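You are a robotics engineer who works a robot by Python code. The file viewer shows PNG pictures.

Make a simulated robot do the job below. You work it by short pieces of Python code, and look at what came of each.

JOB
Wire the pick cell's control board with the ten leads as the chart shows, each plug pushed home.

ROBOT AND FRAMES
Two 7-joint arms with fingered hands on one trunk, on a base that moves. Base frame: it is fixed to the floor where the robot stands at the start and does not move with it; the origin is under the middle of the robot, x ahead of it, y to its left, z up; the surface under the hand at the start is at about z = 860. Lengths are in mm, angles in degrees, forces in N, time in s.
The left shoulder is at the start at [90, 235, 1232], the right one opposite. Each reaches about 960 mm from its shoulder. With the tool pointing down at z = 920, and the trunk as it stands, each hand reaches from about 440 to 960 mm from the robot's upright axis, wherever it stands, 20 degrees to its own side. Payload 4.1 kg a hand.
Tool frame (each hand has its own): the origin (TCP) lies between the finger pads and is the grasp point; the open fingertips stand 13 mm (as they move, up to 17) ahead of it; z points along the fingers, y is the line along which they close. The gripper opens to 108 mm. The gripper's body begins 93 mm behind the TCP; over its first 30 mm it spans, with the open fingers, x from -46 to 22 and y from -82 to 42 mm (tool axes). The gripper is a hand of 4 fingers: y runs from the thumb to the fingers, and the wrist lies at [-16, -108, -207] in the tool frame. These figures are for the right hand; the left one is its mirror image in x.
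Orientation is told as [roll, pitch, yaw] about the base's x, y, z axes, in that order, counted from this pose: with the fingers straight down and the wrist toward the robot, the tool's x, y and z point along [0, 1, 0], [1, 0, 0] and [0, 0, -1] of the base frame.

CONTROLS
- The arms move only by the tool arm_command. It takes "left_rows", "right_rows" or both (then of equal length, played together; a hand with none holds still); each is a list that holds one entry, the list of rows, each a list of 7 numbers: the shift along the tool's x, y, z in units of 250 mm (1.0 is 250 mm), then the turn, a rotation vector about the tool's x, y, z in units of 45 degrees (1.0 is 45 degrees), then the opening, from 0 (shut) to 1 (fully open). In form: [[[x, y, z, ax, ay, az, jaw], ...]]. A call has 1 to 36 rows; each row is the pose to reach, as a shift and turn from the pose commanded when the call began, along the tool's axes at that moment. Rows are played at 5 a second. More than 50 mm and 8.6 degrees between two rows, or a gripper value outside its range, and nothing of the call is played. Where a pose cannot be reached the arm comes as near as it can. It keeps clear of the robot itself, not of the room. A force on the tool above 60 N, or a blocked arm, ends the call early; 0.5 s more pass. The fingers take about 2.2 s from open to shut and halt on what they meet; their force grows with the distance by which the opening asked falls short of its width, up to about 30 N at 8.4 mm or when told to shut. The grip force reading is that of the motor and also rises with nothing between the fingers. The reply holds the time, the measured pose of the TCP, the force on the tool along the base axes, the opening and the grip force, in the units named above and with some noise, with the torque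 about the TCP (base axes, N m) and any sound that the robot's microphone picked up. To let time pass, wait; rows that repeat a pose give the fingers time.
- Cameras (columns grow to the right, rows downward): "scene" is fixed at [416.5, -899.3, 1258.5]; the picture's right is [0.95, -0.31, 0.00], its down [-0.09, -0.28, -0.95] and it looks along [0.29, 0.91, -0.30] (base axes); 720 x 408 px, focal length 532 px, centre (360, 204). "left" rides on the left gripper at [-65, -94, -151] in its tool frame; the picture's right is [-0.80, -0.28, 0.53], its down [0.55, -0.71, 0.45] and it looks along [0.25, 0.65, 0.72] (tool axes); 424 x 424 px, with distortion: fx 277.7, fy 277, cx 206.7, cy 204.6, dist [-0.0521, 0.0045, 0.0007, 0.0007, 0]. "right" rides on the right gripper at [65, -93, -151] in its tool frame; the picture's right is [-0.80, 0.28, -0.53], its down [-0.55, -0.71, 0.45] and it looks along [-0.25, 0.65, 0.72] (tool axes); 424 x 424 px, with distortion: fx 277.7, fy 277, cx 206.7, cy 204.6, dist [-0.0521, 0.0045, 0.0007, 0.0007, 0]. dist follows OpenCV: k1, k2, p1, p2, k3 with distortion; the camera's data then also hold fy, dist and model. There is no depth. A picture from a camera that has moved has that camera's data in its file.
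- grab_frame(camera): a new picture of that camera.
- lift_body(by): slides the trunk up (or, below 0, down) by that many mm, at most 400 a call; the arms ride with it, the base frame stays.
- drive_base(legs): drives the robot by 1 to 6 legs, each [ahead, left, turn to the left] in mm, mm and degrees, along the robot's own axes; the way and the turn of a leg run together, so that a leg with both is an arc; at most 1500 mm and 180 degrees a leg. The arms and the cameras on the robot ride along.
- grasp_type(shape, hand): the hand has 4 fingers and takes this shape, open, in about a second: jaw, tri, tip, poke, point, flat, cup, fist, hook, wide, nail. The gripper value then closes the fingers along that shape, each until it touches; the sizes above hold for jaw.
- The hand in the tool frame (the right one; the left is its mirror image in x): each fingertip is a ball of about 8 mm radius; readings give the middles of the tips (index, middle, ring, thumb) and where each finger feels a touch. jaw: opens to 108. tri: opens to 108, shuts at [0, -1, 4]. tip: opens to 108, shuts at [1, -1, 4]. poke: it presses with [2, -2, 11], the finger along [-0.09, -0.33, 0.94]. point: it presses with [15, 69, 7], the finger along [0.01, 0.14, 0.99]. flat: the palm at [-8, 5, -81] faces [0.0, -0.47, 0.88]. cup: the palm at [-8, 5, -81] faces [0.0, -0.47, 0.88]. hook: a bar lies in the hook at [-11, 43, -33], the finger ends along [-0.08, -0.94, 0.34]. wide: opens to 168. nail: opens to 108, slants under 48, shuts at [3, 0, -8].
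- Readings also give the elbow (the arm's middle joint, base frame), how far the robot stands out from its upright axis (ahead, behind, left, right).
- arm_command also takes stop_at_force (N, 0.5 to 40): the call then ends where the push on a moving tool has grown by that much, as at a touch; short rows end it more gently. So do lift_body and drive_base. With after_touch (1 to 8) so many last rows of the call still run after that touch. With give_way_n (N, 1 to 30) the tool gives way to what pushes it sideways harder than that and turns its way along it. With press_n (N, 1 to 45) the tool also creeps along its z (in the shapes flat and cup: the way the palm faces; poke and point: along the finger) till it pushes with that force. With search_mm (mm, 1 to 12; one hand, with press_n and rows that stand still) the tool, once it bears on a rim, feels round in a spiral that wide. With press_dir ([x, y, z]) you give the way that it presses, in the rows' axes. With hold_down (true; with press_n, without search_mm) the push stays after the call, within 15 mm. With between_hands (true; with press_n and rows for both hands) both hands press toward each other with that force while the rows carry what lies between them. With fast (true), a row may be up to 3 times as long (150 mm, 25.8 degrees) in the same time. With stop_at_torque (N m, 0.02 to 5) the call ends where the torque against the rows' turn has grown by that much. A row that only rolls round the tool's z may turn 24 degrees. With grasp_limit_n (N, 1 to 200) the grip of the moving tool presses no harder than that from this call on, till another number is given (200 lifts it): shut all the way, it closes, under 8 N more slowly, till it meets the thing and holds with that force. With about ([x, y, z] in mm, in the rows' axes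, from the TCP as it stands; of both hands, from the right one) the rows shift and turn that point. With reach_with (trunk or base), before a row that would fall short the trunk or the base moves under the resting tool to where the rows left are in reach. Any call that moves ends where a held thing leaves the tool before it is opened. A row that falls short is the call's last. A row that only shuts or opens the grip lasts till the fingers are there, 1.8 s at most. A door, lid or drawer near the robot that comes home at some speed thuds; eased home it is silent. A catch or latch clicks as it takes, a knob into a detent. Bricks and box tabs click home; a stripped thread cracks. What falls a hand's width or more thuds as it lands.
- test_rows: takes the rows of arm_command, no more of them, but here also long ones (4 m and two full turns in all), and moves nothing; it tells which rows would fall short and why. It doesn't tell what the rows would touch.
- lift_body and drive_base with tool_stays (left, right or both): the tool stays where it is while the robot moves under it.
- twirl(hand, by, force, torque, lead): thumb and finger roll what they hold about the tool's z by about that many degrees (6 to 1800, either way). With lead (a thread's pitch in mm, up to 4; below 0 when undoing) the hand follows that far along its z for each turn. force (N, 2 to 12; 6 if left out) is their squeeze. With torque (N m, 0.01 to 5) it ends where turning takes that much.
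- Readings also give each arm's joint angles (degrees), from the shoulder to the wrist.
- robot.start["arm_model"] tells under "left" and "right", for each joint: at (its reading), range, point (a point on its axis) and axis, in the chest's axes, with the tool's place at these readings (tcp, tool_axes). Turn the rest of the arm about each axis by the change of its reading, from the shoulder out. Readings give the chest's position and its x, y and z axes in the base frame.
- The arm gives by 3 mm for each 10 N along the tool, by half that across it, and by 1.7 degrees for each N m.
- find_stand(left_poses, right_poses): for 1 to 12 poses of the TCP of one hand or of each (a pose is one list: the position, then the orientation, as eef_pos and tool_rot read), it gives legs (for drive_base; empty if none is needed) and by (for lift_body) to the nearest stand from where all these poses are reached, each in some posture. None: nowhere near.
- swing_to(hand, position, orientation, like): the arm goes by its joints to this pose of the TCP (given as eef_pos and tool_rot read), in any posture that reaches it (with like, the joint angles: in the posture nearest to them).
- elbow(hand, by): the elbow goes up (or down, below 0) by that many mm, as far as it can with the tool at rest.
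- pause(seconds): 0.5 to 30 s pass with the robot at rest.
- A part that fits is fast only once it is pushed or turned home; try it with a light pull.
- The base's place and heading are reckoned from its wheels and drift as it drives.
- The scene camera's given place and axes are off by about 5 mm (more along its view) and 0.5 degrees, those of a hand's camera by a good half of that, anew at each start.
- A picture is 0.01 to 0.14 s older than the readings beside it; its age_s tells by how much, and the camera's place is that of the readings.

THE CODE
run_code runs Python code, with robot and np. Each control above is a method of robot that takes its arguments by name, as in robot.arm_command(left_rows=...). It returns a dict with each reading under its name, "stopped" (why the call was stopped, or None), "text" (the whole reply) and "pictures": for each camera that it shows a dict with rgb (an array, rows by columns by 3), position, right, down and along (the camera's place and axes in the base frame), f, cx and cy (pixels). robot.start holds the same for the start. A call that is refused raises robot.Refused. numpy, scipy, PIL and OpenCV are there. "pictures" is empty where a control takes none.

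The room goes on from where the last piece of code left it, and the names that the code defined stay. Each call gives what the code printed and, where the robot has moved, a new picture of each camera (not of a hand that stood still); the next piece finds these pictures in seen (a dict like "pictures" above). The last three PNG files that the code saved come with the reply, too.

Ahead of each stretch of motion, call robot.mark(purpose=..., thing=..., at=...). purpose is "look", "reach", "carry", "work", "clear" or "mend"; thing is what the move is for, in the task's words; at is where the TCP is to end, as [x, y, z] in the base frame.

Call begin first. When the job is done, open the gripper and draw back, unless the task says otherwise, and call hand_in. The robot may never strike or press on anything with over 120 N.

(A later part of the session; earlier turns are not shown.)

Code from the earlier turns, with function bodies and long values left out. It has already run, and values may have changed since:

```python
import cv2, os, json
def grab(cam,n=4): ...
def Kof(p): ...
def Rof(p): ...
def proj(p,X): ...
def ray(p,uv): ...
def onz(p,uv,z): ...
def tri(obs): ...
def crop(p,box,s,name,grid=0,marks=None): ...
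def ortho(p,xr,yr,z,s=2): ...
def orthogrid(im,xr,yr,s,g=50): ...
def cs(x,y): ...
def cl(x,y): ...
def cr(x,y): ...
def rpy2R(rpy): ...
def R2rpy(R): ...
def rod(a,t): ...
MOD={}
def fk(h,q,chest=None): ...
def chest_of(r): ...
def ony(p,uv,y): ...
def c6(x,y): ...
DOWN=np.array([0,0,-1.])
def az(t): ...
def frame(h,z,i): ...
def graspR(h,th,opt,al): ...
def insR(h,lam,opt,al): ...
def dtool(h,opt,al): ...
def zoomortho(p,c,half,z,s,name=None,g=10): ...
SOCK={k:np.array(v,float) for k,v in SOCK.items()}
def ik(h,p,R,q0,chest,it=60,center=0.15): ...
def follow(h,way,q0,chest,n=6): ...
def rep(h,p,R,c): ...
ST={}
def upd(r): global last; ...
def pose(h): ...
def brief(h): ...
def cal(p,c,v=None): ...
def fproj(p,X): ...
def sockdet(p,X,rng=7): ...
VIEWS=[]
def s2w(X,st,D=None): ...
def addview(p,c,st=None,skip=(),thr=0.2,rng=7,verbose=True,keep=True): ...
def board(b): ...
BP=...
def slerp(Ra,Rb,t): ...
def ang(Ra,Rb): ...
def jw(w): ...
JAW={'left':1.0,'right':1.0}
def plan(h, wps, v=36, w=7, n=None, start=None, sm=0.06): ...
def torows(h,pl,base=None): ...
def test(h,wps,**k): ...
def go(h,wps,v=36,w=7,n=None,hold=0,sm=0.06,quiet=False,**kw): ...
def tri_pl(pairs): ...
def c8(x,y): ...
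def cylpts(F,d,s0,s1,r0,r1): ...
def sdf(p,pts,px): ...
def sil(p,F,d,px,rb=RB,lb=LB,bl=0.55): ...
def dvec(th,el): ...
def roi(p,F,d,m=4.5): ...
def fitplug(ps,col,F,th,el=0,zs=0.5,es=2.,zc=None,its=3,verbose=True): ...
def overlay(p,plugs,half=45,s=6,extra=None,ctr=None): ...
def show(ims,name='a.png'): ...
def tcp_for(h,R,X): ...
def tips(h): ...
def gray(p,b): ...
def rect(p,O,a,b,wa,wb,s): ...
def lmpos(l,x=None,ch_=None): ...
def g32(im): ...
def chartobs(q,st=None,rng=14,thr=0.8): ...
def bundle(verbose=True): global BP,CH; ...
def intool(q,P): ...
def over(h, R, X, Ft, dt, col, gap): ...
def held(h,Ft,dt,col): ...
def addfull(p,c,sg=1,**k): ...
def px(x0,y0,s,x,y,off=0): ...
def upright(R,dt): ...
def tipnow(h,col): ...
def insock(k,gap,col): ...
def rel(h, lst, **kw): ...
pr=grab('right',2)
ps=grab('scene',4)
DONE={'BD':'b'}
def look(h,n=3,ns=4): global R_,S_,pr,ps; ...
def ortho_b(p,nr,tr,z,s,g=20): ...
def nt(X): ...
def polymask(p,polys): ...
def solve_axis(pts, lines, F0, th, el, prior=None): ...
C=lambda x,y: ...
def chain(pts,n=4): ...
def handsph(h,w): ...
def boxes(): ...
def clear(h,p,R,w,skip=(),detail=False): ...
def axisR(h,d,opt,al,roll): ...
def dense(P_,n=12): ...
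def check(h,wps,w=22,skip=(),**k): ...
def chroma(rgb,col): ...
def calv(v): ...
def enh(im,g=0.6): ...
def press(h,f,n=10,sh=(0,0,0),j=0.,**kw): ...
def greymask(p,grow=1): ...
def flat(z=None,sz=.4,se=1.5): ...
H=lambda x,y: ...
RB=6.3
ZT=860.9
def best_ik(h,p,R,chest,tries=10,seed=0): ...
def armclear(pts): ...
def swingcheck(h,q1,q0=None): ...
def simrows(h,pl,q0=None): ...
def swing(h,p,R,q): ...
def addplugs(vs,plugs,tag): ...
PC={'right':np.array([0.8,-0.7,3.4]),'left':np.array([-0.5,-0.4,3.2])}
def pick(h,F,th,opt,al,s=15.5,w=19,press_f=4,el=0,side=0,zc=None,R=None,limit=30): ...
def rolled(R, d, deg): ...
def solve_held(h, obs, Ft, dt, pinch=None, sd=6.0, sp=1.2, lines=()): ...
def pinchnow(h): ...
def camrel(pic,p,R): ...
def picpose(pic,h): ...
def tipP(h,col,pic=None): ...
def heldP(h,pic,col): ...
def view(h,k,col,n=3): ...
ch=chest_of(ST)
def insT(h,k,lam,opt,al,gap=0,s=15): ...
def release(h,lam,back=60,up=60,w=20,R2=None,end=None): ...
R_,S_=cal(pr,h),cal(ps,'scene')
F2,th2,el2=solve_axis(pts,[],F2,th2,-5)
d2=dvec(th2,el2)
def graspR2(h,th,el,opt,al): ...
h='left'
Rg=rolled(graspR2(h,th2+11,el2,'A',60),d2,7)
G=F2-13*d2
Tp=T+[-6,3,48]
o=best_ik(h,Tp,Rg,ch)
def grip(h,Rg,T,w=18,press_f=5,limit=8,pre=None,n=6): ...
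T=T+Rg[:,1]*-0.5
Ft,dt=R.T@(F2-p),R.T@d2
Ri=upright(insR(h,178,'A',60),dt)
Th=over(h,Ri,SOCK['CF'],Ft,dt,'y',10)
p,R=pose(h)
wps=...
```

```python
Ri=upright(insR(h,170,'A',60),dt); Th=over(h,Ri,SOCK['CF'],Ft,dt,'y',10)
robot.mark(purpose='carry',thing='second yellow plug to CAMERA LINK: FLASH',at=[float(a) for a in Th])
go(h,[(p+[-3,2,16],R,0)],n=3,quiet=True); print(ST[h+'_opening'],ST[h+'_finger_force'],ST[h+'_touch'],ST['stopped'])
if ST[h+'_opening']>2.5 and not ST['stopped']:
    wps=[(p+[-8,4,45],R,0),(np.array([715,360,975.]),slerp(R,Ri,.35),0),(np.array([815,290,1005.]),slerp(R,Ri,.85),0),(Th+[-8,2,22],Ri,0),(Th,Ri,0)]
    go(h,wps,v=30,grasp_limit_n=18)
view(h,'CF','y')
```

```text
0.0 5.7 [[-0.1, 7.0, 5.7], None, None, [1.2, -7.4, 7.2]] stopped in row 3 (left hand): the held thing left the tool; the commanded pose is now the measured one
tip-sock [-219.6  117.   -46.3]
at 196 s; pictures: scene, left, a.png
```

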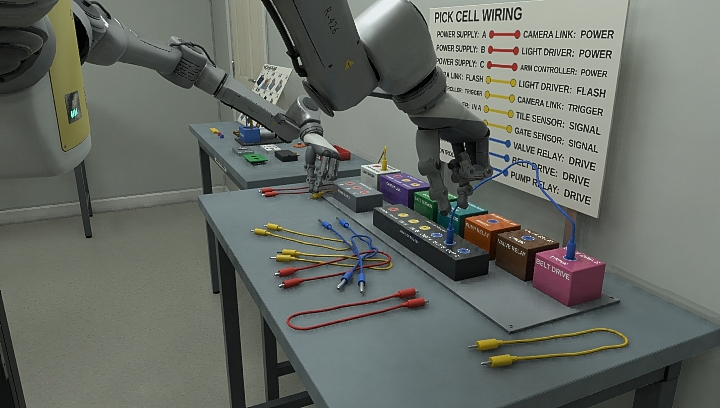

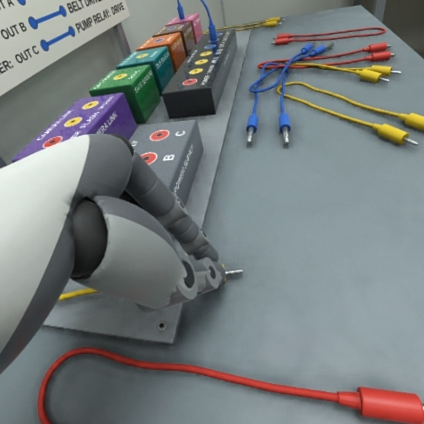

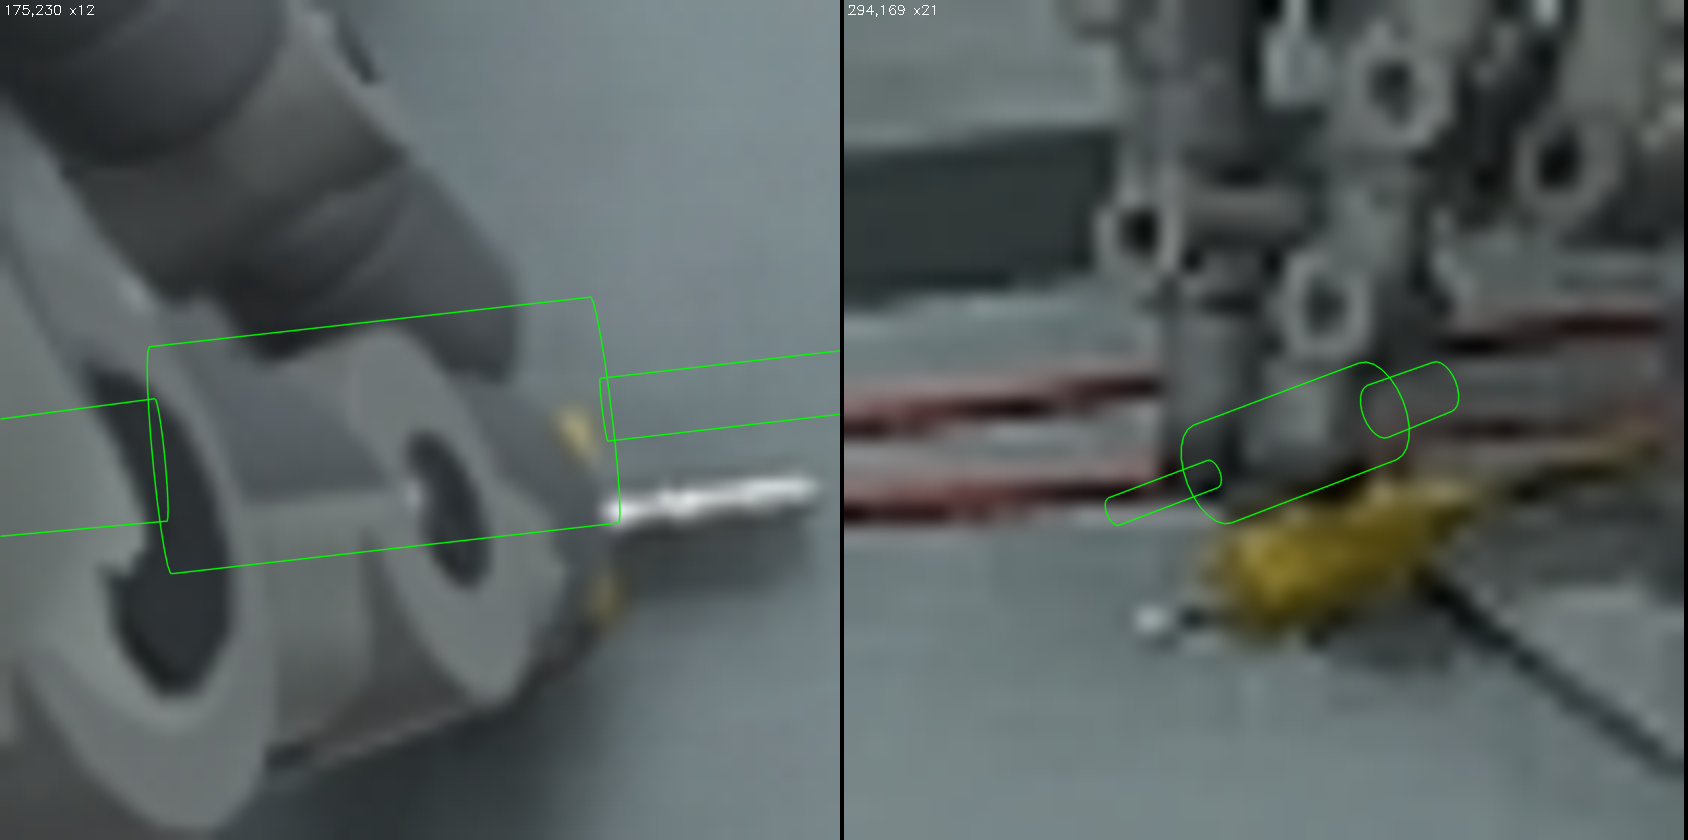

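```python
print(ST[h+'_fingertips'])
tdir=az(BP[0]+90)
robot.mark(purpose='mend',thing='second plug of the yellow lead',at=[float(a) for a in T+tdir*30])
p,R=pose(h)
go(h,[(p+[0,0,1],Rg,jw(12)),(T+[0,0,12],Rg,jw(17)),(T+[0,0,2.5],Rg,jw(17))],v=10,n=5,quiet=True,stop_at_force=6)
print(pose(h)[0]-T,ST['stopped'])
r=rel(h,[([0,0,0],0.)]*3+[(tdir*a,0.) for a in (4,11,19,26,30)],grasp_limit_n=8); brief(h)
look(h,3,4)
F3=F2+tdir*30
show([overlay(R_,[(F3,d2,'y')],half=35,s=12),overlay(S_,[(F3,d2,'y')],half=30,s=14)])
```

```text
[[-2.2, 7.2, 5.1], [8.5, -4.0, -51.2], [27.0, -6.8, -60.7], [-1.2, -6.7, 3.7]]
[ 0.9 -0.1  2. ] None
t 200.7 left pos [703.7, 403.4, 876.4] rot [-23.9, -6.7, -56.3] F [0.6, -0.9, 3.8] T [0.02, 0.0, -0.04] open 6.9 grip 4.8 q [46.0, 68.7, -77.9, 60.1, -25.6, 64.1, 98.0] tips [-0.7, 10.0, 4.2] [-1.5, -12.0, 2.5] stopped None
   >> left_touch: [[1.2, 4.7, 6.9], -, -, [1.2, -4.6, 5.6]]
   >> left joints allow a turn about the tool's z of: [50.0, -60.0]
at 201 s; pictures: scene, left, a.png
```

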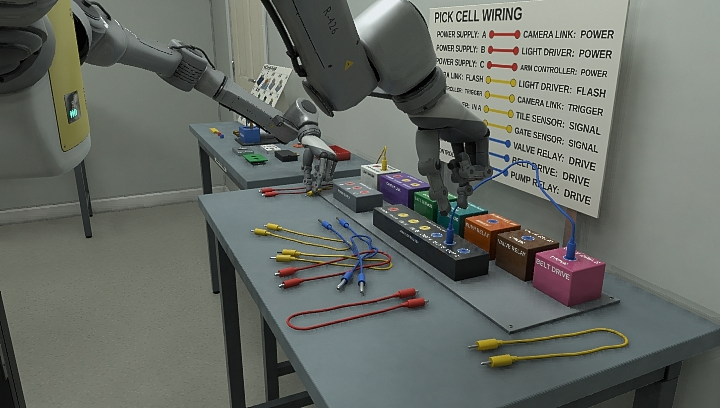

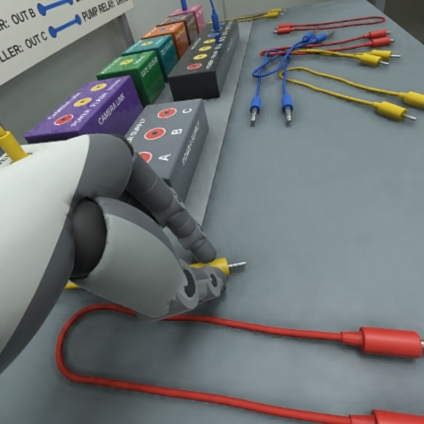

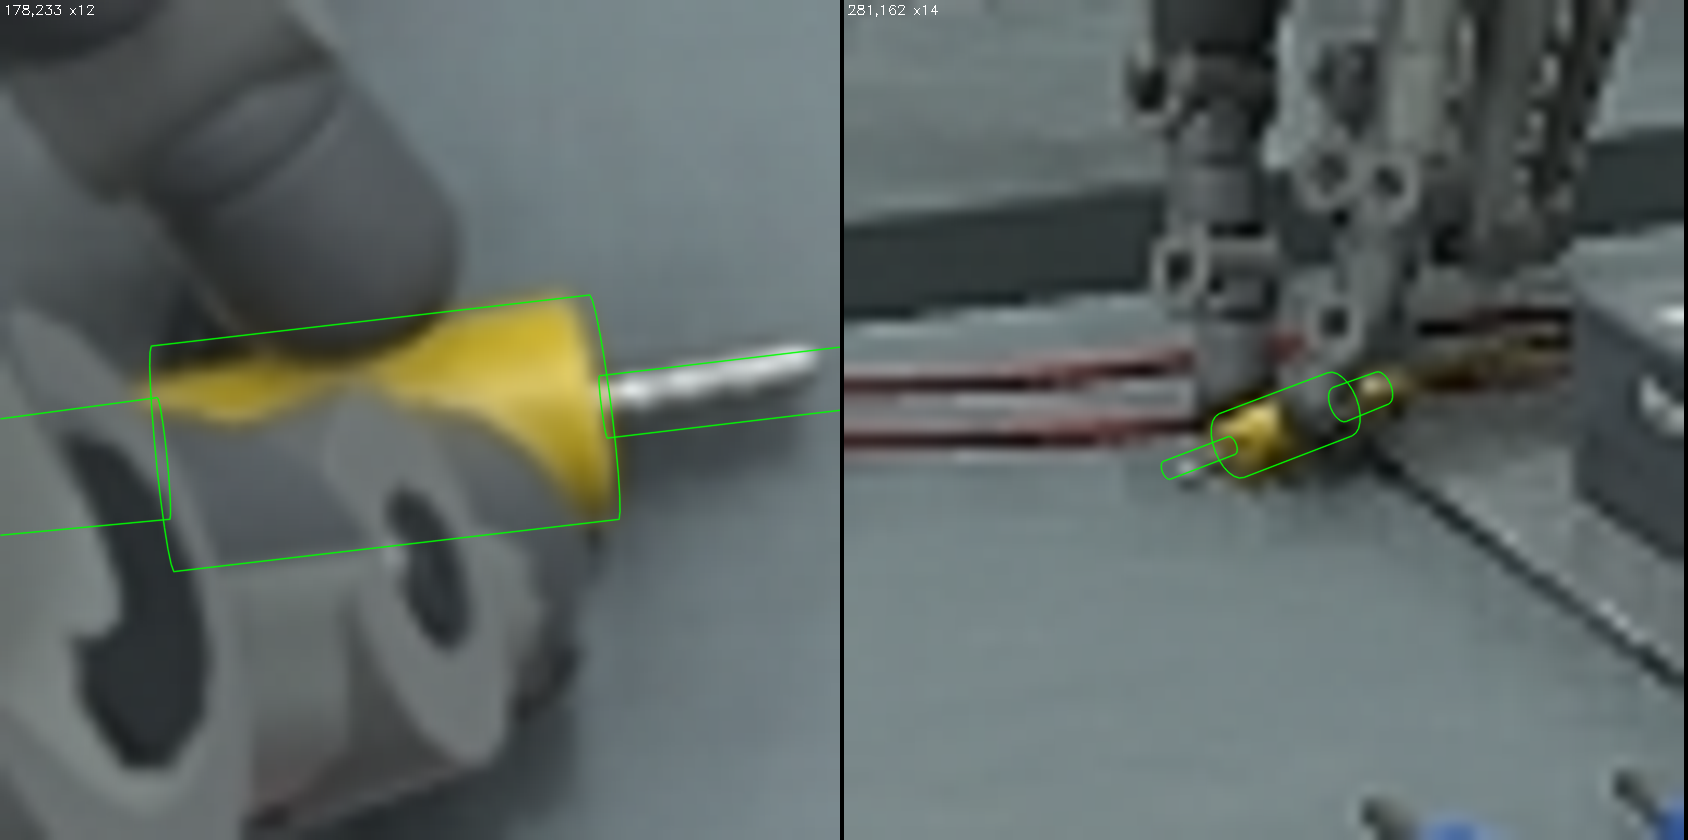

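```python
F3=F2+tdir*30+np.array([1.5,-0.5,-1.0]); th3=206; el3=-3.5; d3=dvec(th3,el3)
Rg=graspR2(h,th3,el3,'A',38); G=F3-14*d3; G[2]=ZT+10.3; T=tcp_for(h,Rg,G)
print(clear(h,T,Rg,17,skip=('table',),detail=True),clear(h,T,Rg,17,skip=('table','board'),detail=True))
p,R=pose(h); wps=[(p+[0,0,1.5],R,jw(14)),(p+[0,0,5],slerp(R,Rg,.15),jw(18)),(T+[0,0,7],Rg,jw(18))]
check(h,wps,skip=('table',)); simrows(h,plan(h,wps)); print(clear(h,T,Rg,18,skip=('board',),detail=True))
```

```text
(1.9, 'board', [28.0, 29.0, -38.0]) (17.3, 'psu', [-8.0, 38.0, -40.0])
min clear (8.9, 'board', [28.0, 29.0, -38.0])
8 rows: left hand would fall short: row 7, 8 (row 7: the arm is stretched; short by 1.0 mm and 3.0 degrees; the last pose is in reach with the trunk moved by -50.0 mm; with reach_with the robot looks for a place from which the rows are in reach)
left fingertips at the last pose, as now bent (base frame): [[706.0, 394.0, 877.0], [748.0, 430.0, 912.0], [763.0, 440.0, 904.0], [698.0, 413.0, 878.0]]
sim: q [63, 44, -145, 21, 33, 105, 91] worst 63 minmarg 2 arm -8 maxstep 40 elbow [ 512.  443. 1151.]
(1.9, 'table', [-1.0, -18.0, 2.0])
at 201 s; pictures: scene
```

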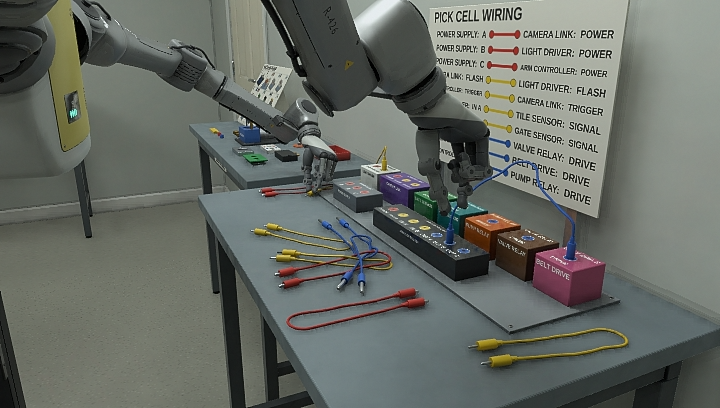

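```python
print(ch)
def chdz(dz,dx=0,dy=0): c=chest_of(ST); return (c[0]+[dx,dy,dz],)+tuple(c[1:])
def ikrep(h,T,R,q0,c):
    q,e,er,pts=ik(h,T,R,q0,c); m=MOD[h]; mg=np.minimum(q-m['rg'][:,0],m['rg'][:,1]-q).min()
    return 'e %.0f/%.0f mg %.0f q %s elb %s arm %.0f'%(e,er,mg,q.round().astype(int).tolist(),pts[3].round(),armclear(pts))
for dz in (0,-50,-100):
    c=chdz(dz); print(dz)
    print(' Y1b',ikrep(h,T,Rg,[50,50,-80,40,-22,85,105],c))
    for Fr in ([578,466],[581,427]):
        R_r=graspR(h,184,'A',40); print(' R1',ikrep(h,tcp_for(h,R_r,[Fr[0]+14,Fr[1],871]),R_r,[50,50,-80,40,-22,85,105],c))
    for k,lam in (('CF',175),('LP',170),('PB',170)):
        Ti,Ri=insT(h,k,lam,'A',40); print(' ',k,ikrep(h,Ti,Ri,[54,52,-65,57,-39,49,36],c))
```

```text
(array([ 129.5,   -1.4, 1266.5]), array([[ 1., -0.,  0.],
       [ 0.,  1., -0.],
       [-0.,  0.,  1.]]))
0
 Y1b e 56/11 mg 2 q [57, 38, -145, 5, 39, 111, 95] elb [ 502.  420. 1102.] arm -3
 R1 e 0/0 mg 3 q [54, 53, -102, 25, -30, 112, 83] elb [ 474.  486. 1144.] arm -27
 R1 e 0/0 mg 10 q [55, 55, -98, 36, -32, 105, 89] elb [ 471.  495. 1157.] arm -27
  CF e 0/0 mg 64 q [56, 55, -70, 66, -46, 34, 59] elb [ 484.  491. 1178.] arm 94
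  LP e 0/0 mg 50 q [50, 61, -63, 52, -35, 55, 37] elb [ 446.  525. 1175.] arm 94
  PB e 0/0 mg 59 q [43, 68, -66, 85, -45, 32, 52] elb [ 398.  561. 1183.] arm 73
-50
 Y1b e 0/0 mg 6 q [61, 44, -135, 13, 17, 109, 98] elb [ 510.  441. 1095.] arm -22
 R1 e 0/0 mg 6 q [58, 60, -100, 38, -31, 109, 88] elb [ 464.  515. 1141.] arm -27
 R1 e 0/0 mg 11 q [58, 61, -98, 46, -31, 104, 94] elb [ 463.  518. 1147.] arm -27
  CF e 0/0 mg 67 q [60, 59, -71, 69, -48, 36, 64] elb [ 484.  501. 1160.] arm 94
  LP e 0/0 mg 54 q [53, 65, -63, 56, -36, 56, 41] elb [ 443.  536. 1153.] arm 94
  PB e 0/0 mg 55 q [47, 72, -65, 89, -46, 33, 58] elb [ 397.  569. 1164.] arm 73
-100
 Y1b e 0/0 mg 10 q [62, 54, -97, 27, -17, 105, 108] elb [ 499.  478. 1088.] arm -22
 R1 e 0/0 mg 5 q [62, 66, -100, 46, -31, 110, 93] elb [ 454.  532. 1129.] arm -27
 R1 e 0/0 mg 10 q [62, 66, -98, 53, -31, 105, 98] elb [ 455.  533. 1132.] arm -27
  CF e 0/0 mg 69 q [64, 61, -71, 71, -49, 39, 69] elb [ 485.  506. 1139.] arm 92
  LP e 0/0 mg 56 q [57, 68, -63, 58, -37, 58, 46] elb [ 441.  542. 1130.] arm 88
  PB e 0/0 mg 53 q [51, 75, -65, 91, -47, 36, 63] elb [ 396.  574. 1142.] arm 73
at 201 s; pictures: none, as the robot has not moved
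```

```python
p,R=pose(h)
robot.mark(purpose='reach',thing='second plug of the yellow lead',at=[float(a) for a in T])
Rm=slerp(R,Rg,.55)
go(h,[(p+[0,0,2],R,jw(14)),(p+[0,0,6],slerp(R,Rg,.15),jw(18)),(tcp_for(h,Rm,G)+[0,0,12],Rm,jw(18))],quiet=True)
r=upd(robot.lift_body(by=-80,tool_stays='both')); brief(h); print(ST['right_eef_pos'],ST['chest position'],ST['left_elbow'])
Rg=graspR2(h,th3,el3,'A',39); T=tcp_for(h,Rg,G)
wps=[(T+[0,0,9],Rg,jw(18))]; test(h,wps); simrows(h,plan(h,wps))
```

```text
t 205.2 left pos [705.3, 404.0, 884.6] rot [-37.6, -2.7, -60.4] F [-0.3, -0.1, 0.7] T [0.01, 0.02, 0.0] open 18.8 grip 0.0 q [56.9, 66.0, -84.0, 49.5, -25.0, 85.6, 108.3] tips [0.6, 15.3, 5.0] [0.1, -16.6, 3.4] stopped None
[738.0, -300.9, 1049.8] [130.3, 0.4, 1189.1] [448.4, 536.0, 1141.1]
4 rows: every row is in reach
left fingertips at the last pose, as now bent (base frame): [[709.0, 389.0, 879.0], [743.0, 428.0, 910.0], [759.0, 439.0, 903.0], [696.0, 419.0, 880.0]]
sim: q [60, 53, -90, 25, -23, 105, 107] worst 0 minmarg 10 arm -10 maxstep 9 elbow [ 497.  476. 1098.]
at 205 s; pictures: scene, left
```

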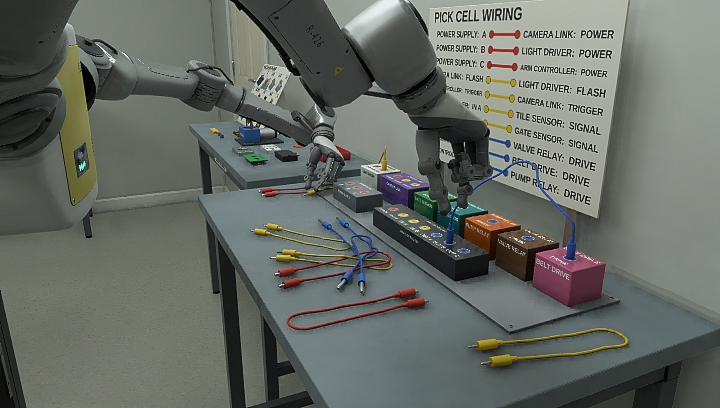

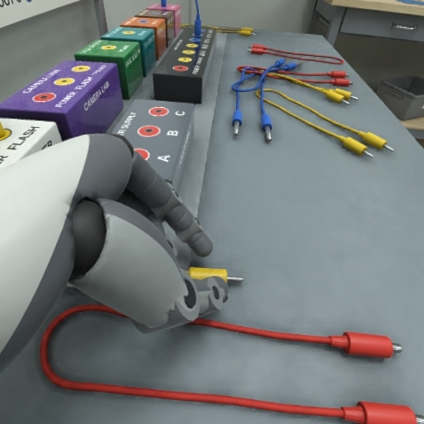

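```python
look(h,3,4)
show([overlay(R_,[(F3,d3,'y')],half=35,s=12),overlay(S_,[(F3,d3,'y')],half=20,s=21)])
```

```text
at 205 s; pictures: a.png
```

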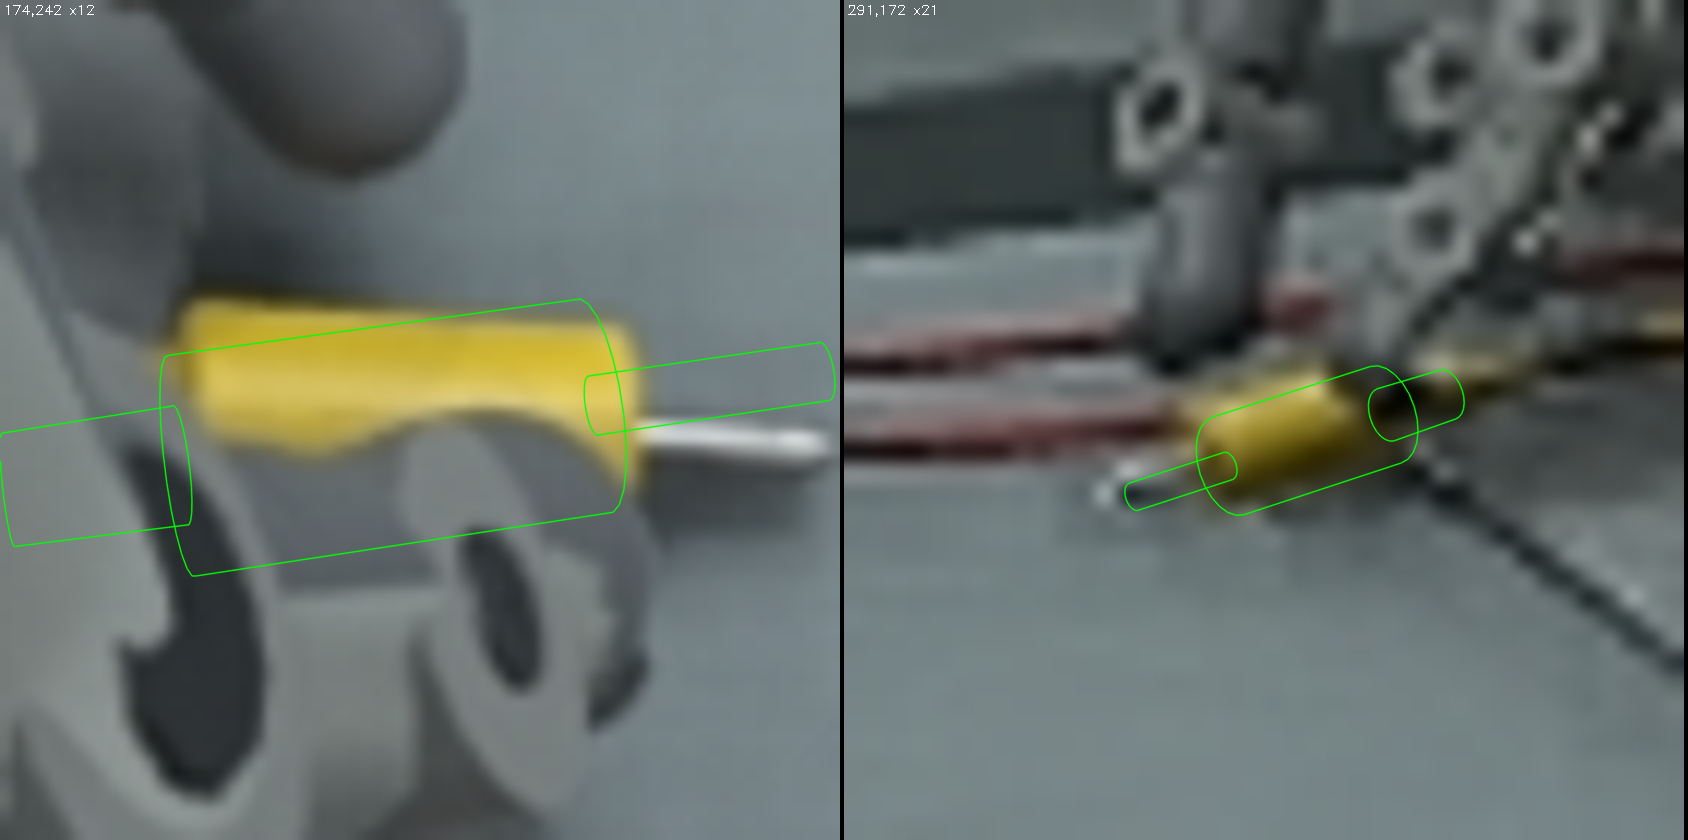

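```python
pts=[(R_,14.7,px(174,242,12,835,444),.6),(R_,0,px(174,242,12,625,432),.5),(R_,-25,px(174,242,12,195,408),.6),
     (S_,14.7,px(291,172,21,1105,490,844),.4),(S_,0,px(291,172,21,1210,455,844),.5)]
F3,th3,el3=solve_axis(pts,[],F3,196,-5,prior=flat(ZT+RB+1.2,.8,5))
d3=dvec(th3,el3); print(nt(F3-25*d3))
for al in (36,38,40,42):
    Rg=graspR2(h,th3,el3,'A',al); G=F3-14*d3; G[2]=ZT+10.3; T=tcp_for(h,Rg,G)
    print(al,clear(h,T,Rg,17,skip=('table',),detail=True),clear(h,T,Rg,17,skip=('table','board'),detail=True),ikrep(h,T,Rg,ST['left_joint angles'],chest_of(ST)))
    test(h,[(T+[0,0,9],Rg,jw(18)),(T,Rg,jw(18))])
```

```text
F [689.6 398.8 867.5] th,el [195.1  -6.4] sd [0.2 0.4 0.5 1.5 2. ] res [ 2.6 -0.  -1.9 -0.1 -0.2  0.2  0.2  0.5  0.3  0.7  0.5 -1.3]
[761.2 306.6 870.3]
36 (2.6, 'board', [28.0, 29.0, -38.0]) (9.6, 'psu', [-8.0, 38.0, -40.0]) e 27/6 mg 2 q [66, 42, -145, 12, 24, 113, 91] elb [ 529.  425. 1087.] arm -10
5 rows: every row is in reach
left fingertips at the last pose, as now bent (base frame): [[706.0, 387.0, 870.0], [746.0, 419.0, 901.0], [763.0, 426.0, 894.0], [698.0, 419.0, 871.0]]
38 (4.4, 'board', [28.0, 29.0, -38.0]) (9.5, 'psu', [-8.0, 38.0, -40.0]) e 2/1 mg 2 q [64, 45, -121, 13, -4, 113, 93] elb [ 525.  432. 1087.] arm -14
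5 rows: every row is in reach
left fingertips at the last pose, as now bent (base frame): [[706.0, 387.0, 869.0], [745.0, 418.0, 902.0], [763.0, 426.0, 896.0], [698.0, 419.0, 871.0]]
40 (6.1, 'board', [28.0, 29.0, -38.0]) (9.5, 'psu', [-8.0, 38.0, -40.0]) e 0/0 mg 6 q [64, 49, -103, 20, -19, 109, 96] elb [ 517.  450. 1100.] arm -8
5 rows: every row is in reach
left fingertips at the last pose, as now bent (base frame): [[706.0, 387.0, 870.0], [744.0, 418.0, 904.0], [762.0, 426.0, 898.0], [698.0, 419.0, 871.0]]
42 (7.8, 'board', [28.0, 29.0, -38.0]) (9.5, 'psu', [-8.0, 38.0, -40.0]) e 0/0 mg 10 q [63, 52, -98, 26, -24, 105, 97] elb [ 510.  465. 1110.] arm -3
5 rows: every row is in reach
left fingertips at the last pose, as now bent (base frame): [[706.0, 387.0, 869.0], [743.0, 418.0, 906.0], [761.0, 426.0, 900.0], [698.0, 419.0, 871.0]]
at 205 s; pictures: scene
```

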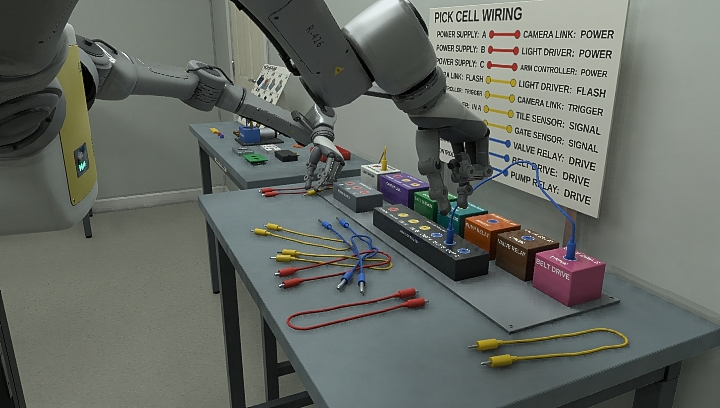

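```python
Rg=graspR2(h,th3+2,el3,'A',39); G=F3-15*d3; G[2]=ZT+10.0; T=tcp_for(h,Rg,G)
grip(h,Rg,T,w=18,press_f=5,pre=T+[0,0,8])
look(h,3,4); p,R=picpose(pr,h); print('PC world',p+R@PC[h],'axis',F3-15*d3)
show([overlay(R_,[(F3,d3,'y')],half=35,s=12),overlay(S_,[(F3,d3,'y')],half=20,s=21)])
```

```text
down [-0.6  0.5  0.3] [-0.5, 1.0, 1.8] None [None, None, None, [6.5, -19.3, 13.3]]
t 210.3 left pos [705.9, 403.1, 872.9] rot [-44.6, 0.2, -72.8] F [-0.1, 1.1, 3.8] T [0.07, 0.05, -0.01] open 3.5 grip 7.8 q [61.3, 50.7, -92.1, 22.8, -27.3, 107.9, 100.0] tips [-1.6, 9.7, 5.2] [0.7, -12.8, 3.9] stopped None
   >> left_touch: [[0.3, 4.6, 5.7], -, -, [1.2, -8.3, 5.0]]
   >> left joints allow a turn about the tool's z of: [0.0, -60.0]
rel T [-0.7 -0.   0.1]
PC world [703.6 400.4 871.6] axis [703.9 402.7 869.2]
at 210 s; pictures: scene, left, a.png
```

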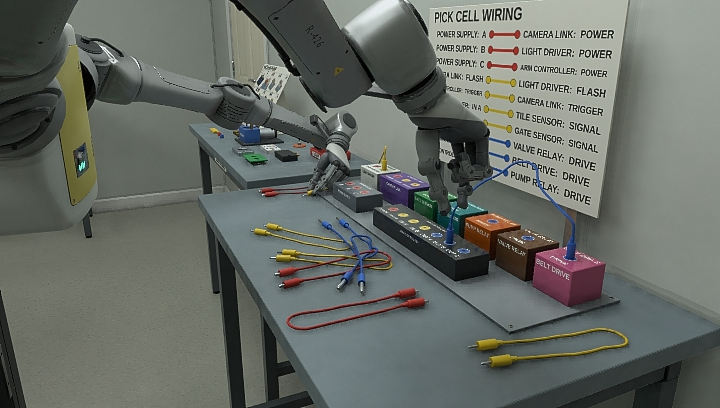

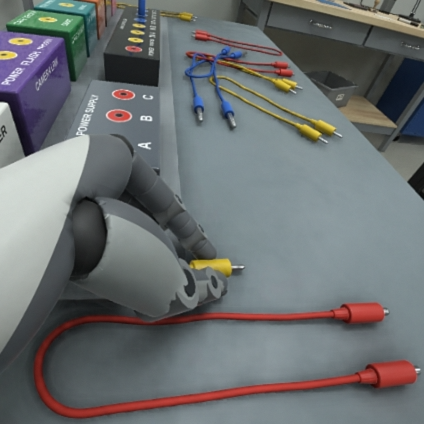

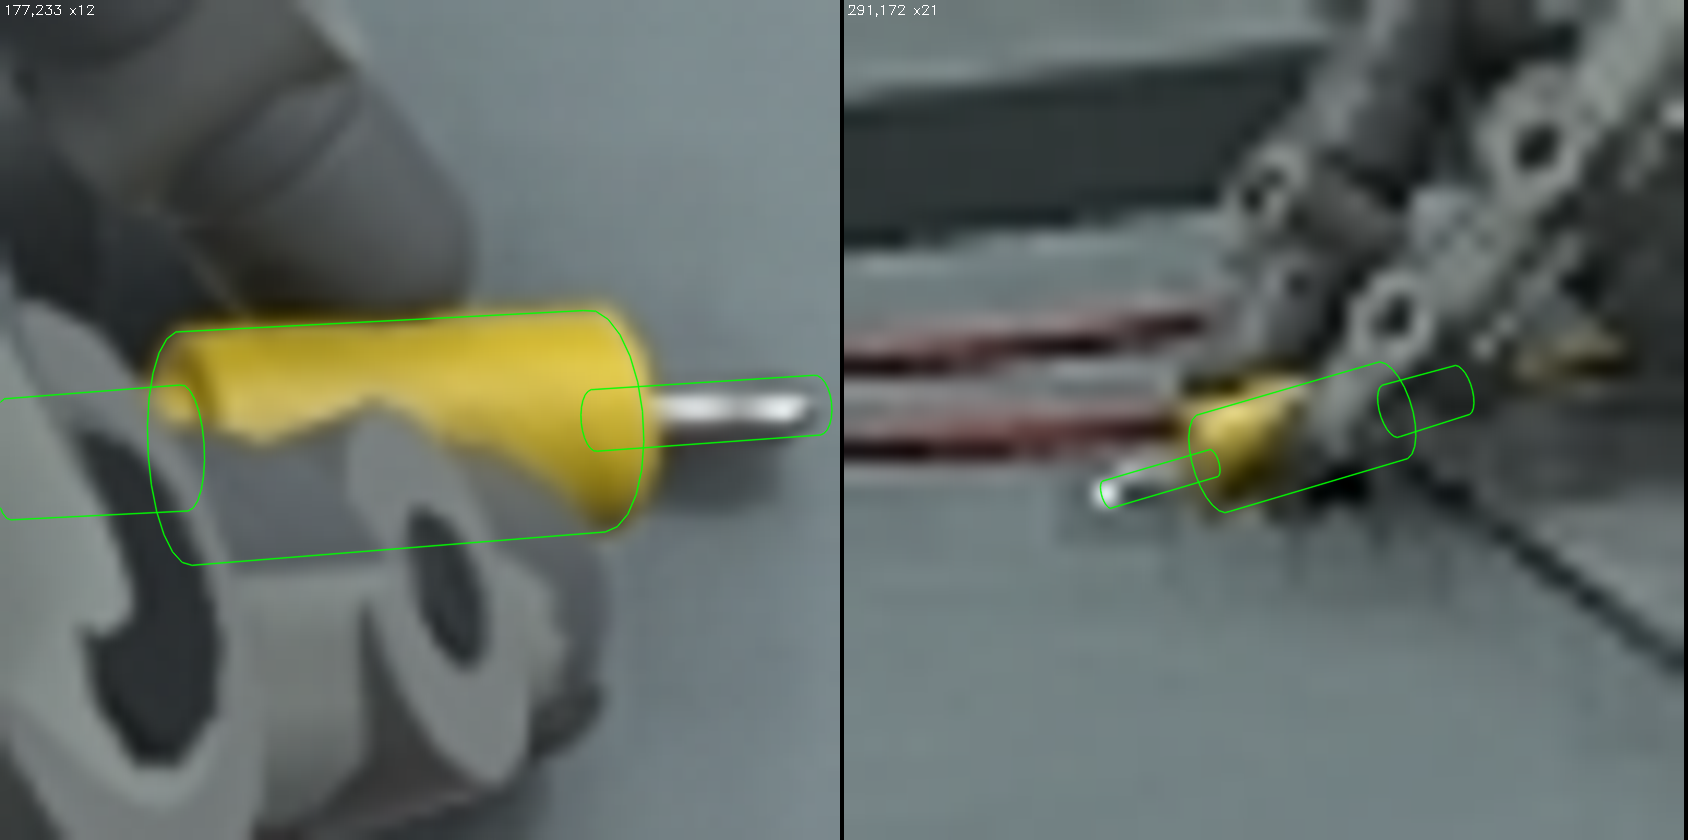

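```python
Ft,dt=R.T@(F3+0.8*d3-p),R.T@d3; print(Ft,dt*100)
Ri=upright(insR(h,178,'A',39),dt); Th=over(h,Ri,SOCK['CF'],Ft,dt,'y',10)
p,R=pose(h)
wps=[(p+[-6,0,50],R,0),(np.array([725,375,975.]),slerp(R,Ri,.35),0),(np.array([820,295,1005.]),slerp(R,Ri,.85),0),(Th+[-8,2,22],Ri,0),(Th,Ri,0)]
check(h,wps,v=30,skip=('table',)); simrows(h,plan(h,wps,v=30))
robot.mark(purpose='carry',thing='second yellow plug to CAMERA LINK: FLASH',at=[float(a) for a in Th])
rel(h,[([0,0,z],0.) for z in (3,7,12,18)]); print(ST[h+'_opening'],ST[h+'_finger_force'],ST[h+'_touch'],ST['stopped'])
if ST[h+'_opening']>2.0 and not ST['stopped']:
    go(h,wps,v=30,grasp_limit_n=18)
view(h,'CF','y')
```

```text
[-8.  -3.  16.5] [-62.9  -3.5  77.7]
min clear (11.9, 'board', [28.0, 29.0, -38.0])
18 rows: every row is in reach
left fingertips at the last pose, as now bent (base frame): [[895.0, 234.0, 965.0], [860.0, 250.0, 1024.0], [870.0, 253.0, 1040.0], [896.0, 257.0, 966.0]]
sim: q [64, 62, -70, 73, -50, 37, 74] worst 0 minmarg 6 arm -4 maxstep 8 elbow [ 481.  509. 1161.]
3.2 3.4 [[-0.5, 6.6, 5.7], None, None, [0.6, -6.9, 4.7]] None
t 213.6 left pos [723.7, 376.9, 965.5] rot [-20.1, -3.0, -78.3] F [-0.1, -0.4, 0.1] T [0.01, -0.02, -0.01] open 0.0 grip 15.4 q [67.1, 70.9, -81.5, 61.5, -35.4, 83.8, 101.4] tips [-2.0, 6.7, 5.4] [-0.4, -7.7, 3.7] stopped stopped in row 8 (left hand): the held thing left the tool; the commanded pose is now the measured one
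   >> left joints allow a turn about the tool's z of: [40.0, -60.0]
   >> stopped in row 8 (left hand): the held thing left the tool; the commanded pose is now the measured one
   err [-169.5  132.6   -3.9] ang 59.9
tip-sock [-199.5  125.9   17.9]
at 214 s; pictures: scene, left, a.png
```

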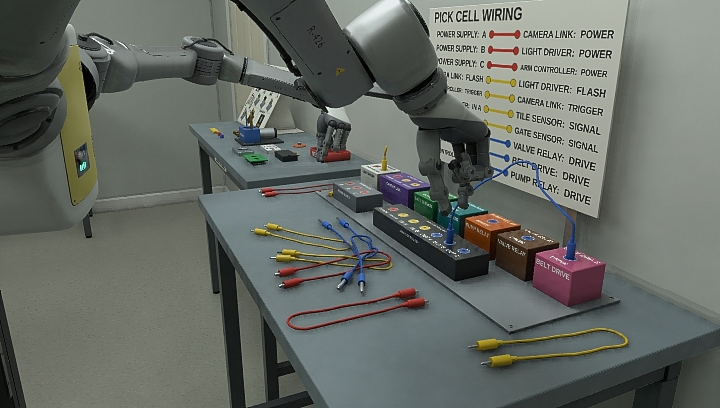

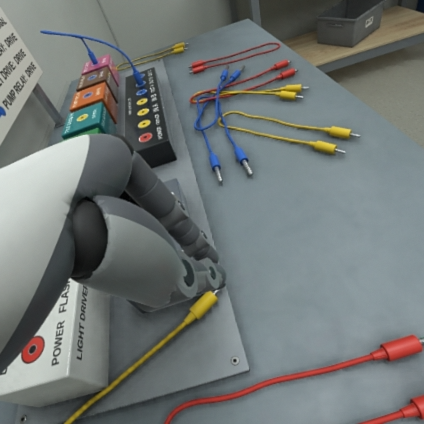

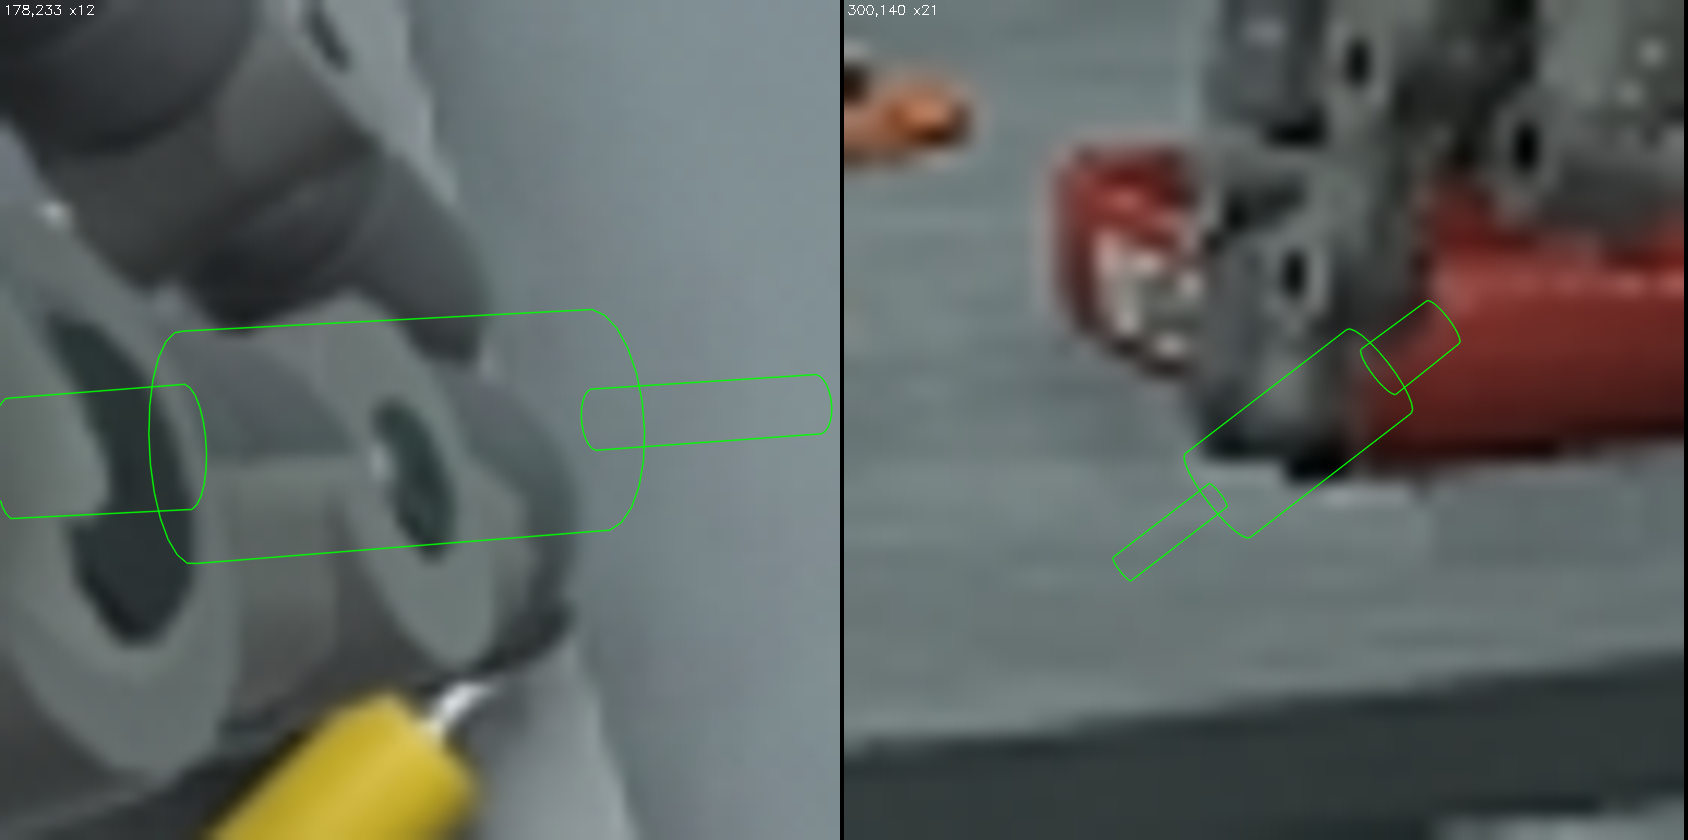

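```python
look(h,3,4); addfull(pr,h,skip=DONE); bundle(); Rv=calv(VIEWS[-1]); S_=cal(ps,'scene')
g=onz(Rv,[(213,295)],872.1)[0]; g2=onz(Rv,[(195,314)],872.1)[0]; th=np.degrees(np.arctan2(*(g-g2)[1::-1])); print(g,th)
F4,th4,el4=fitplug([Rv],'y',g,th,zs=.3,es=1,zc=872.1); d4=dvec(th4,el4); print(nt(F4),nt(F4-25*d4))
show([overlay(Rv,[(F4,d4,'y')],half=50,s=8),ortho_b(Rv,(700,1000),(180,420),868,2.6)])
```

```text
left AP(1.8,0.2|0.15) AT(1.7,0.0|0.04) AIA(1.6,0.1|0.06) AIB(2.0,-0.1|0.08) AOA(1.6,-0.1|0.18) TS(1.2,0.7|0.08) PR(1.4,0.6|0.09)
chart pts 0
board [  7.64 817.68 922.59 906.52 926.58  41.99] sd [0.04 0.3  0.32 0.38 0.38 0.03] chart [   7.62 1030.64]
scene [ 0.34  0.4   0.18  2.77 -3.21  0.47] sd [0.04 0.05 0.05 1.   0.87 0.88]
left [ 0.26 -0.04 -0.04  2.99 -2.27  3.49] sd [0.06 0.06 0.05 0.43 0.42 0.47]
right [ 0.19 -0.22 -0.01 -1.17  2.38 -2.19] sd [0.05 0.04 0.04 0.32 0.28 0.45]
drift {0: array([-0.09, -0.42,  0.03]), 1: array([0., 0., 0.])} rms [0.13 0.05 0.05 0.1  0.1  0.1  0.09 0.03 0.04 0.07 0.06 0.07 0.05 0.06 0.07 0.09 0.11 0.05 0.05 0.06 0.09]
dv max [(0.03, 0.2), (0.03, 0.3), (0.12, 0.5), (0.13, 0.5), (0.08, 0.6), (0.02, 0.4), (0.05, 0.2), (0.03, 0.2), (0.03, 0.5), (0.09, 0.1), (0.03, 1.0), (0.11, 0.5), (0.06, 0.1), (0.04, 0.7), (0.05, 0.3), (0.02, 0.1), (0.05, 0.4), (0.05, 0.4), (0.1, 0.6), (0.05, 0.3)]
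[736.1 356.2 872.1] -140.67123647787025
plug F [737.  355.3 871.7] th -140.1 el -1.8 dr [0.4] rms 0.11
[777.7 254.1 871.7] [798.9 267.4 872.5]
at 214 s; pictures: a.png
```

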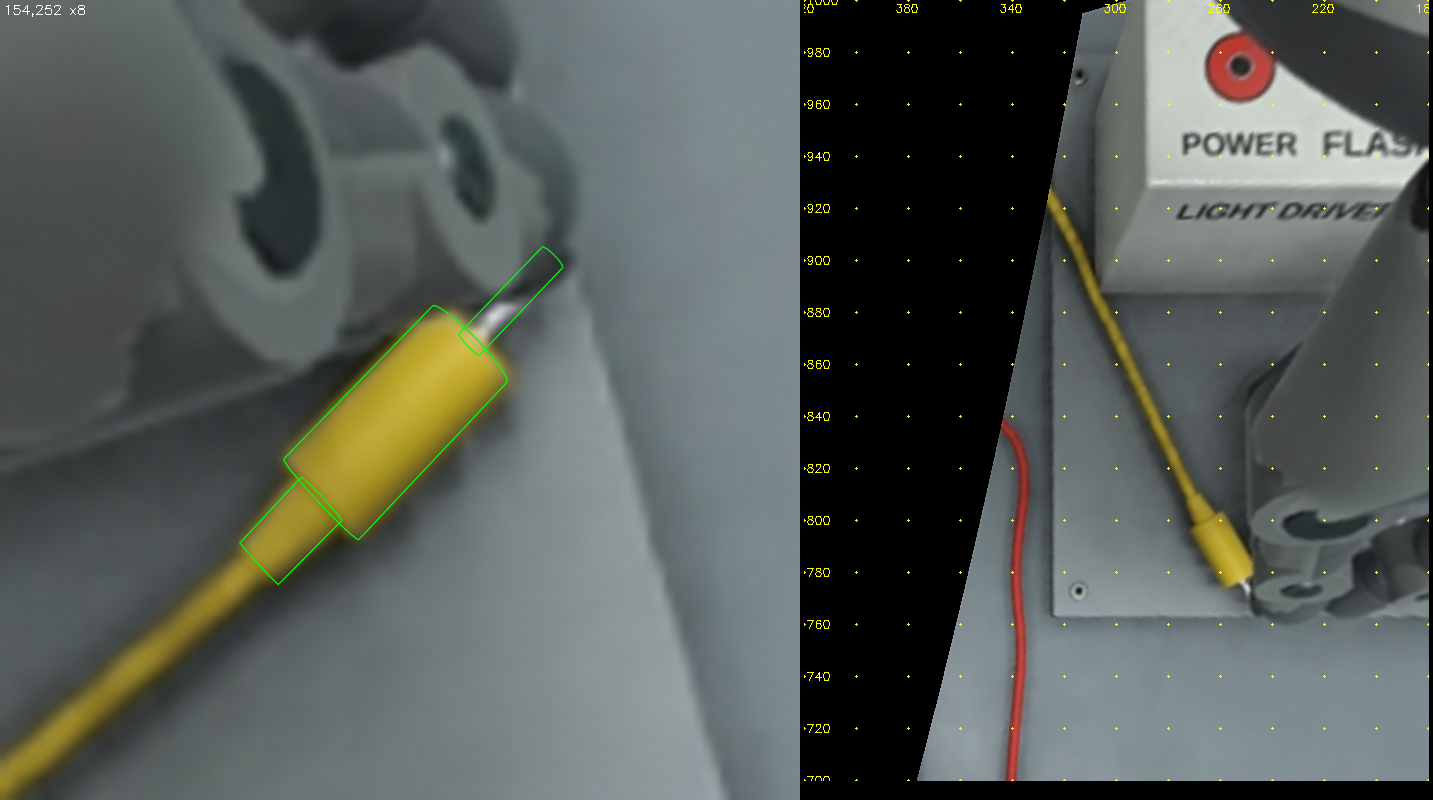

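```python
def W(n,t,z): return az(BP[0])*n+az(BP[0]+90)*t+[0,0,z]
_bx=boxes
def boxes():
    B=_bx(); B['board']=(764,985,-446,324,850,865.8); return B
Rs=graspR(h,192,'A',112)
A0=tcp_for(h,Rs,W(764,246,877)); A1=tcp_for(h,Rs,W(762,272,876.5)); A2=tcp_for(h,Rs,W(757,300,873))
for A in (A0,A1,A2): print(clear(h,A,Rs,20,skip=('table','board'),detail=True),clear(h,A,Rs,20,skip=('psu',),detail=True),ikrep(h,A,Rs,ST['left_joint angles'],chest_of(ST)))
wps=[(A0+[-14,0,45],Rs,jw(20)),(A0+[-3,0,16],Rs,jw(20)),(A0,Rs,jw(20))]
check(h,wps,v=28); simrows(h,plan(h,wps,v=28))
```

```text
(9.3, 'psu', [28.0, 29.0, -38.0]) (3.8, 'board', [-1.0, -18.0, 2.0]) e 0/0 mg 48 q [51, 82, -73, 96, -56, 30, 94] elb [ 366.  591. 1187.] arm 161
(9.5, 'psu', [28.0, 29.0, -38.0]) (3.7, 'board', [-1.0, 17.0, 2.0]) e 0/0 mg 49 q [47, 84, -71, 95, -52, 32, 88] elb [ 350.  597. 1188.] arm 161
(18.6, 'psu', [28.0, 29.0, -38.0]) (2.4, 'board', [-1.0, 22.0, 5.0]) e 0/0 mg 50 q [43, 86, -69, 94, -47, 33, 82] elb [ 334.  603. 1189.] arm 157
min clear (3.8, 'board', [-1.0, -18.0, 2.0])
10 rows: every row is in reach
left fingertips at the last pose, as now bent (base frame): [[725.0, 340.0, 875.0], [713.0, 348.0, 931.0], [725.0, 353.0, 946.0], [723.0, 353.0, 876.0]]
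sim: q [53, 83, -76, 96, -54, 29, 93] worst 0 minmarg 33 arm 117 maxstep 9 elbow [ 367.  590. 1193.]
at 214 s; pictures: scene
```

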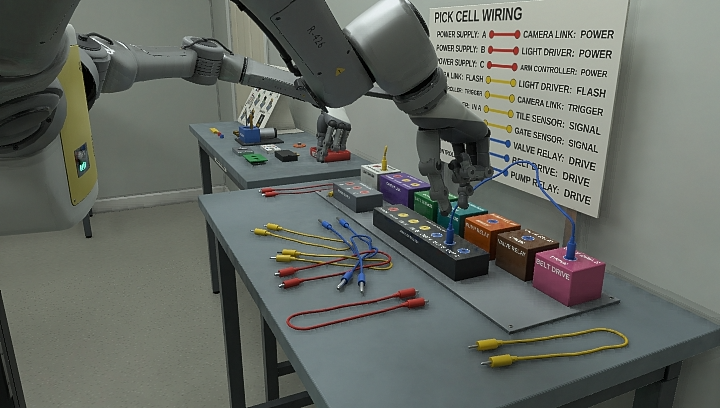

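```python
Rs=graspR(h,192,'A',108)
A0=tcp_for(h,Rs,W(765,246,877)); A1=tcp_for(h,Rs,W(763,270,876.5)); A2=tcp_for(h,Rs,W(759,303,876))
print(clear(h,A0,Rs,20,skip=('table','board'),detail=True))
robot.mark(purpose='mend',thing='second plug of the yellow lead',at=[float(a) for a in A2])
go(h,[(A0+[-14,0,45],Rs,jw(20)),(A0+[-3,0,14],Rs,jw(20))],v=28,quiet=True)
go(h,[(A0,Rs,jw(20)),(A1,Rs,jw(20)),(A2,Rs,jw(20))],v=8,sm=0.02,stop_at_force=5)
look(h,3,3)
show([cv2.resize(pr['rgb'][190:350,110:300],None,fx=5,fy=5,interpolation=cv2.INTER_CUBIC),enh(crop(S_,(290,165,350,210),17,'c.png'))])
```

```text
(7.7, 'psu', [28.0, 29.0, -38.0])
t 219.9 left pos [711.2, 399.7, 878.4] rot [18.1, -0.1, -78.1] F [-0.1, 0.0, -0.1] T [0.02, 0.0, -0.01] open 19.8 grip 0.1 q [46.9, 85.5, -71.6, 91.5, -45.4, 37.2, 82.7] tips [-0.1, 17.0, 4.8] [0.8, -17.8, 2.6] stopped None
   >> left joints allow a turn about the tool's z of: [350.0, -40.0]
   err [-0.3 -1.1 -0.8] ang 0.2
at 220 s; pictures: scene, left, c.png, a.png
```

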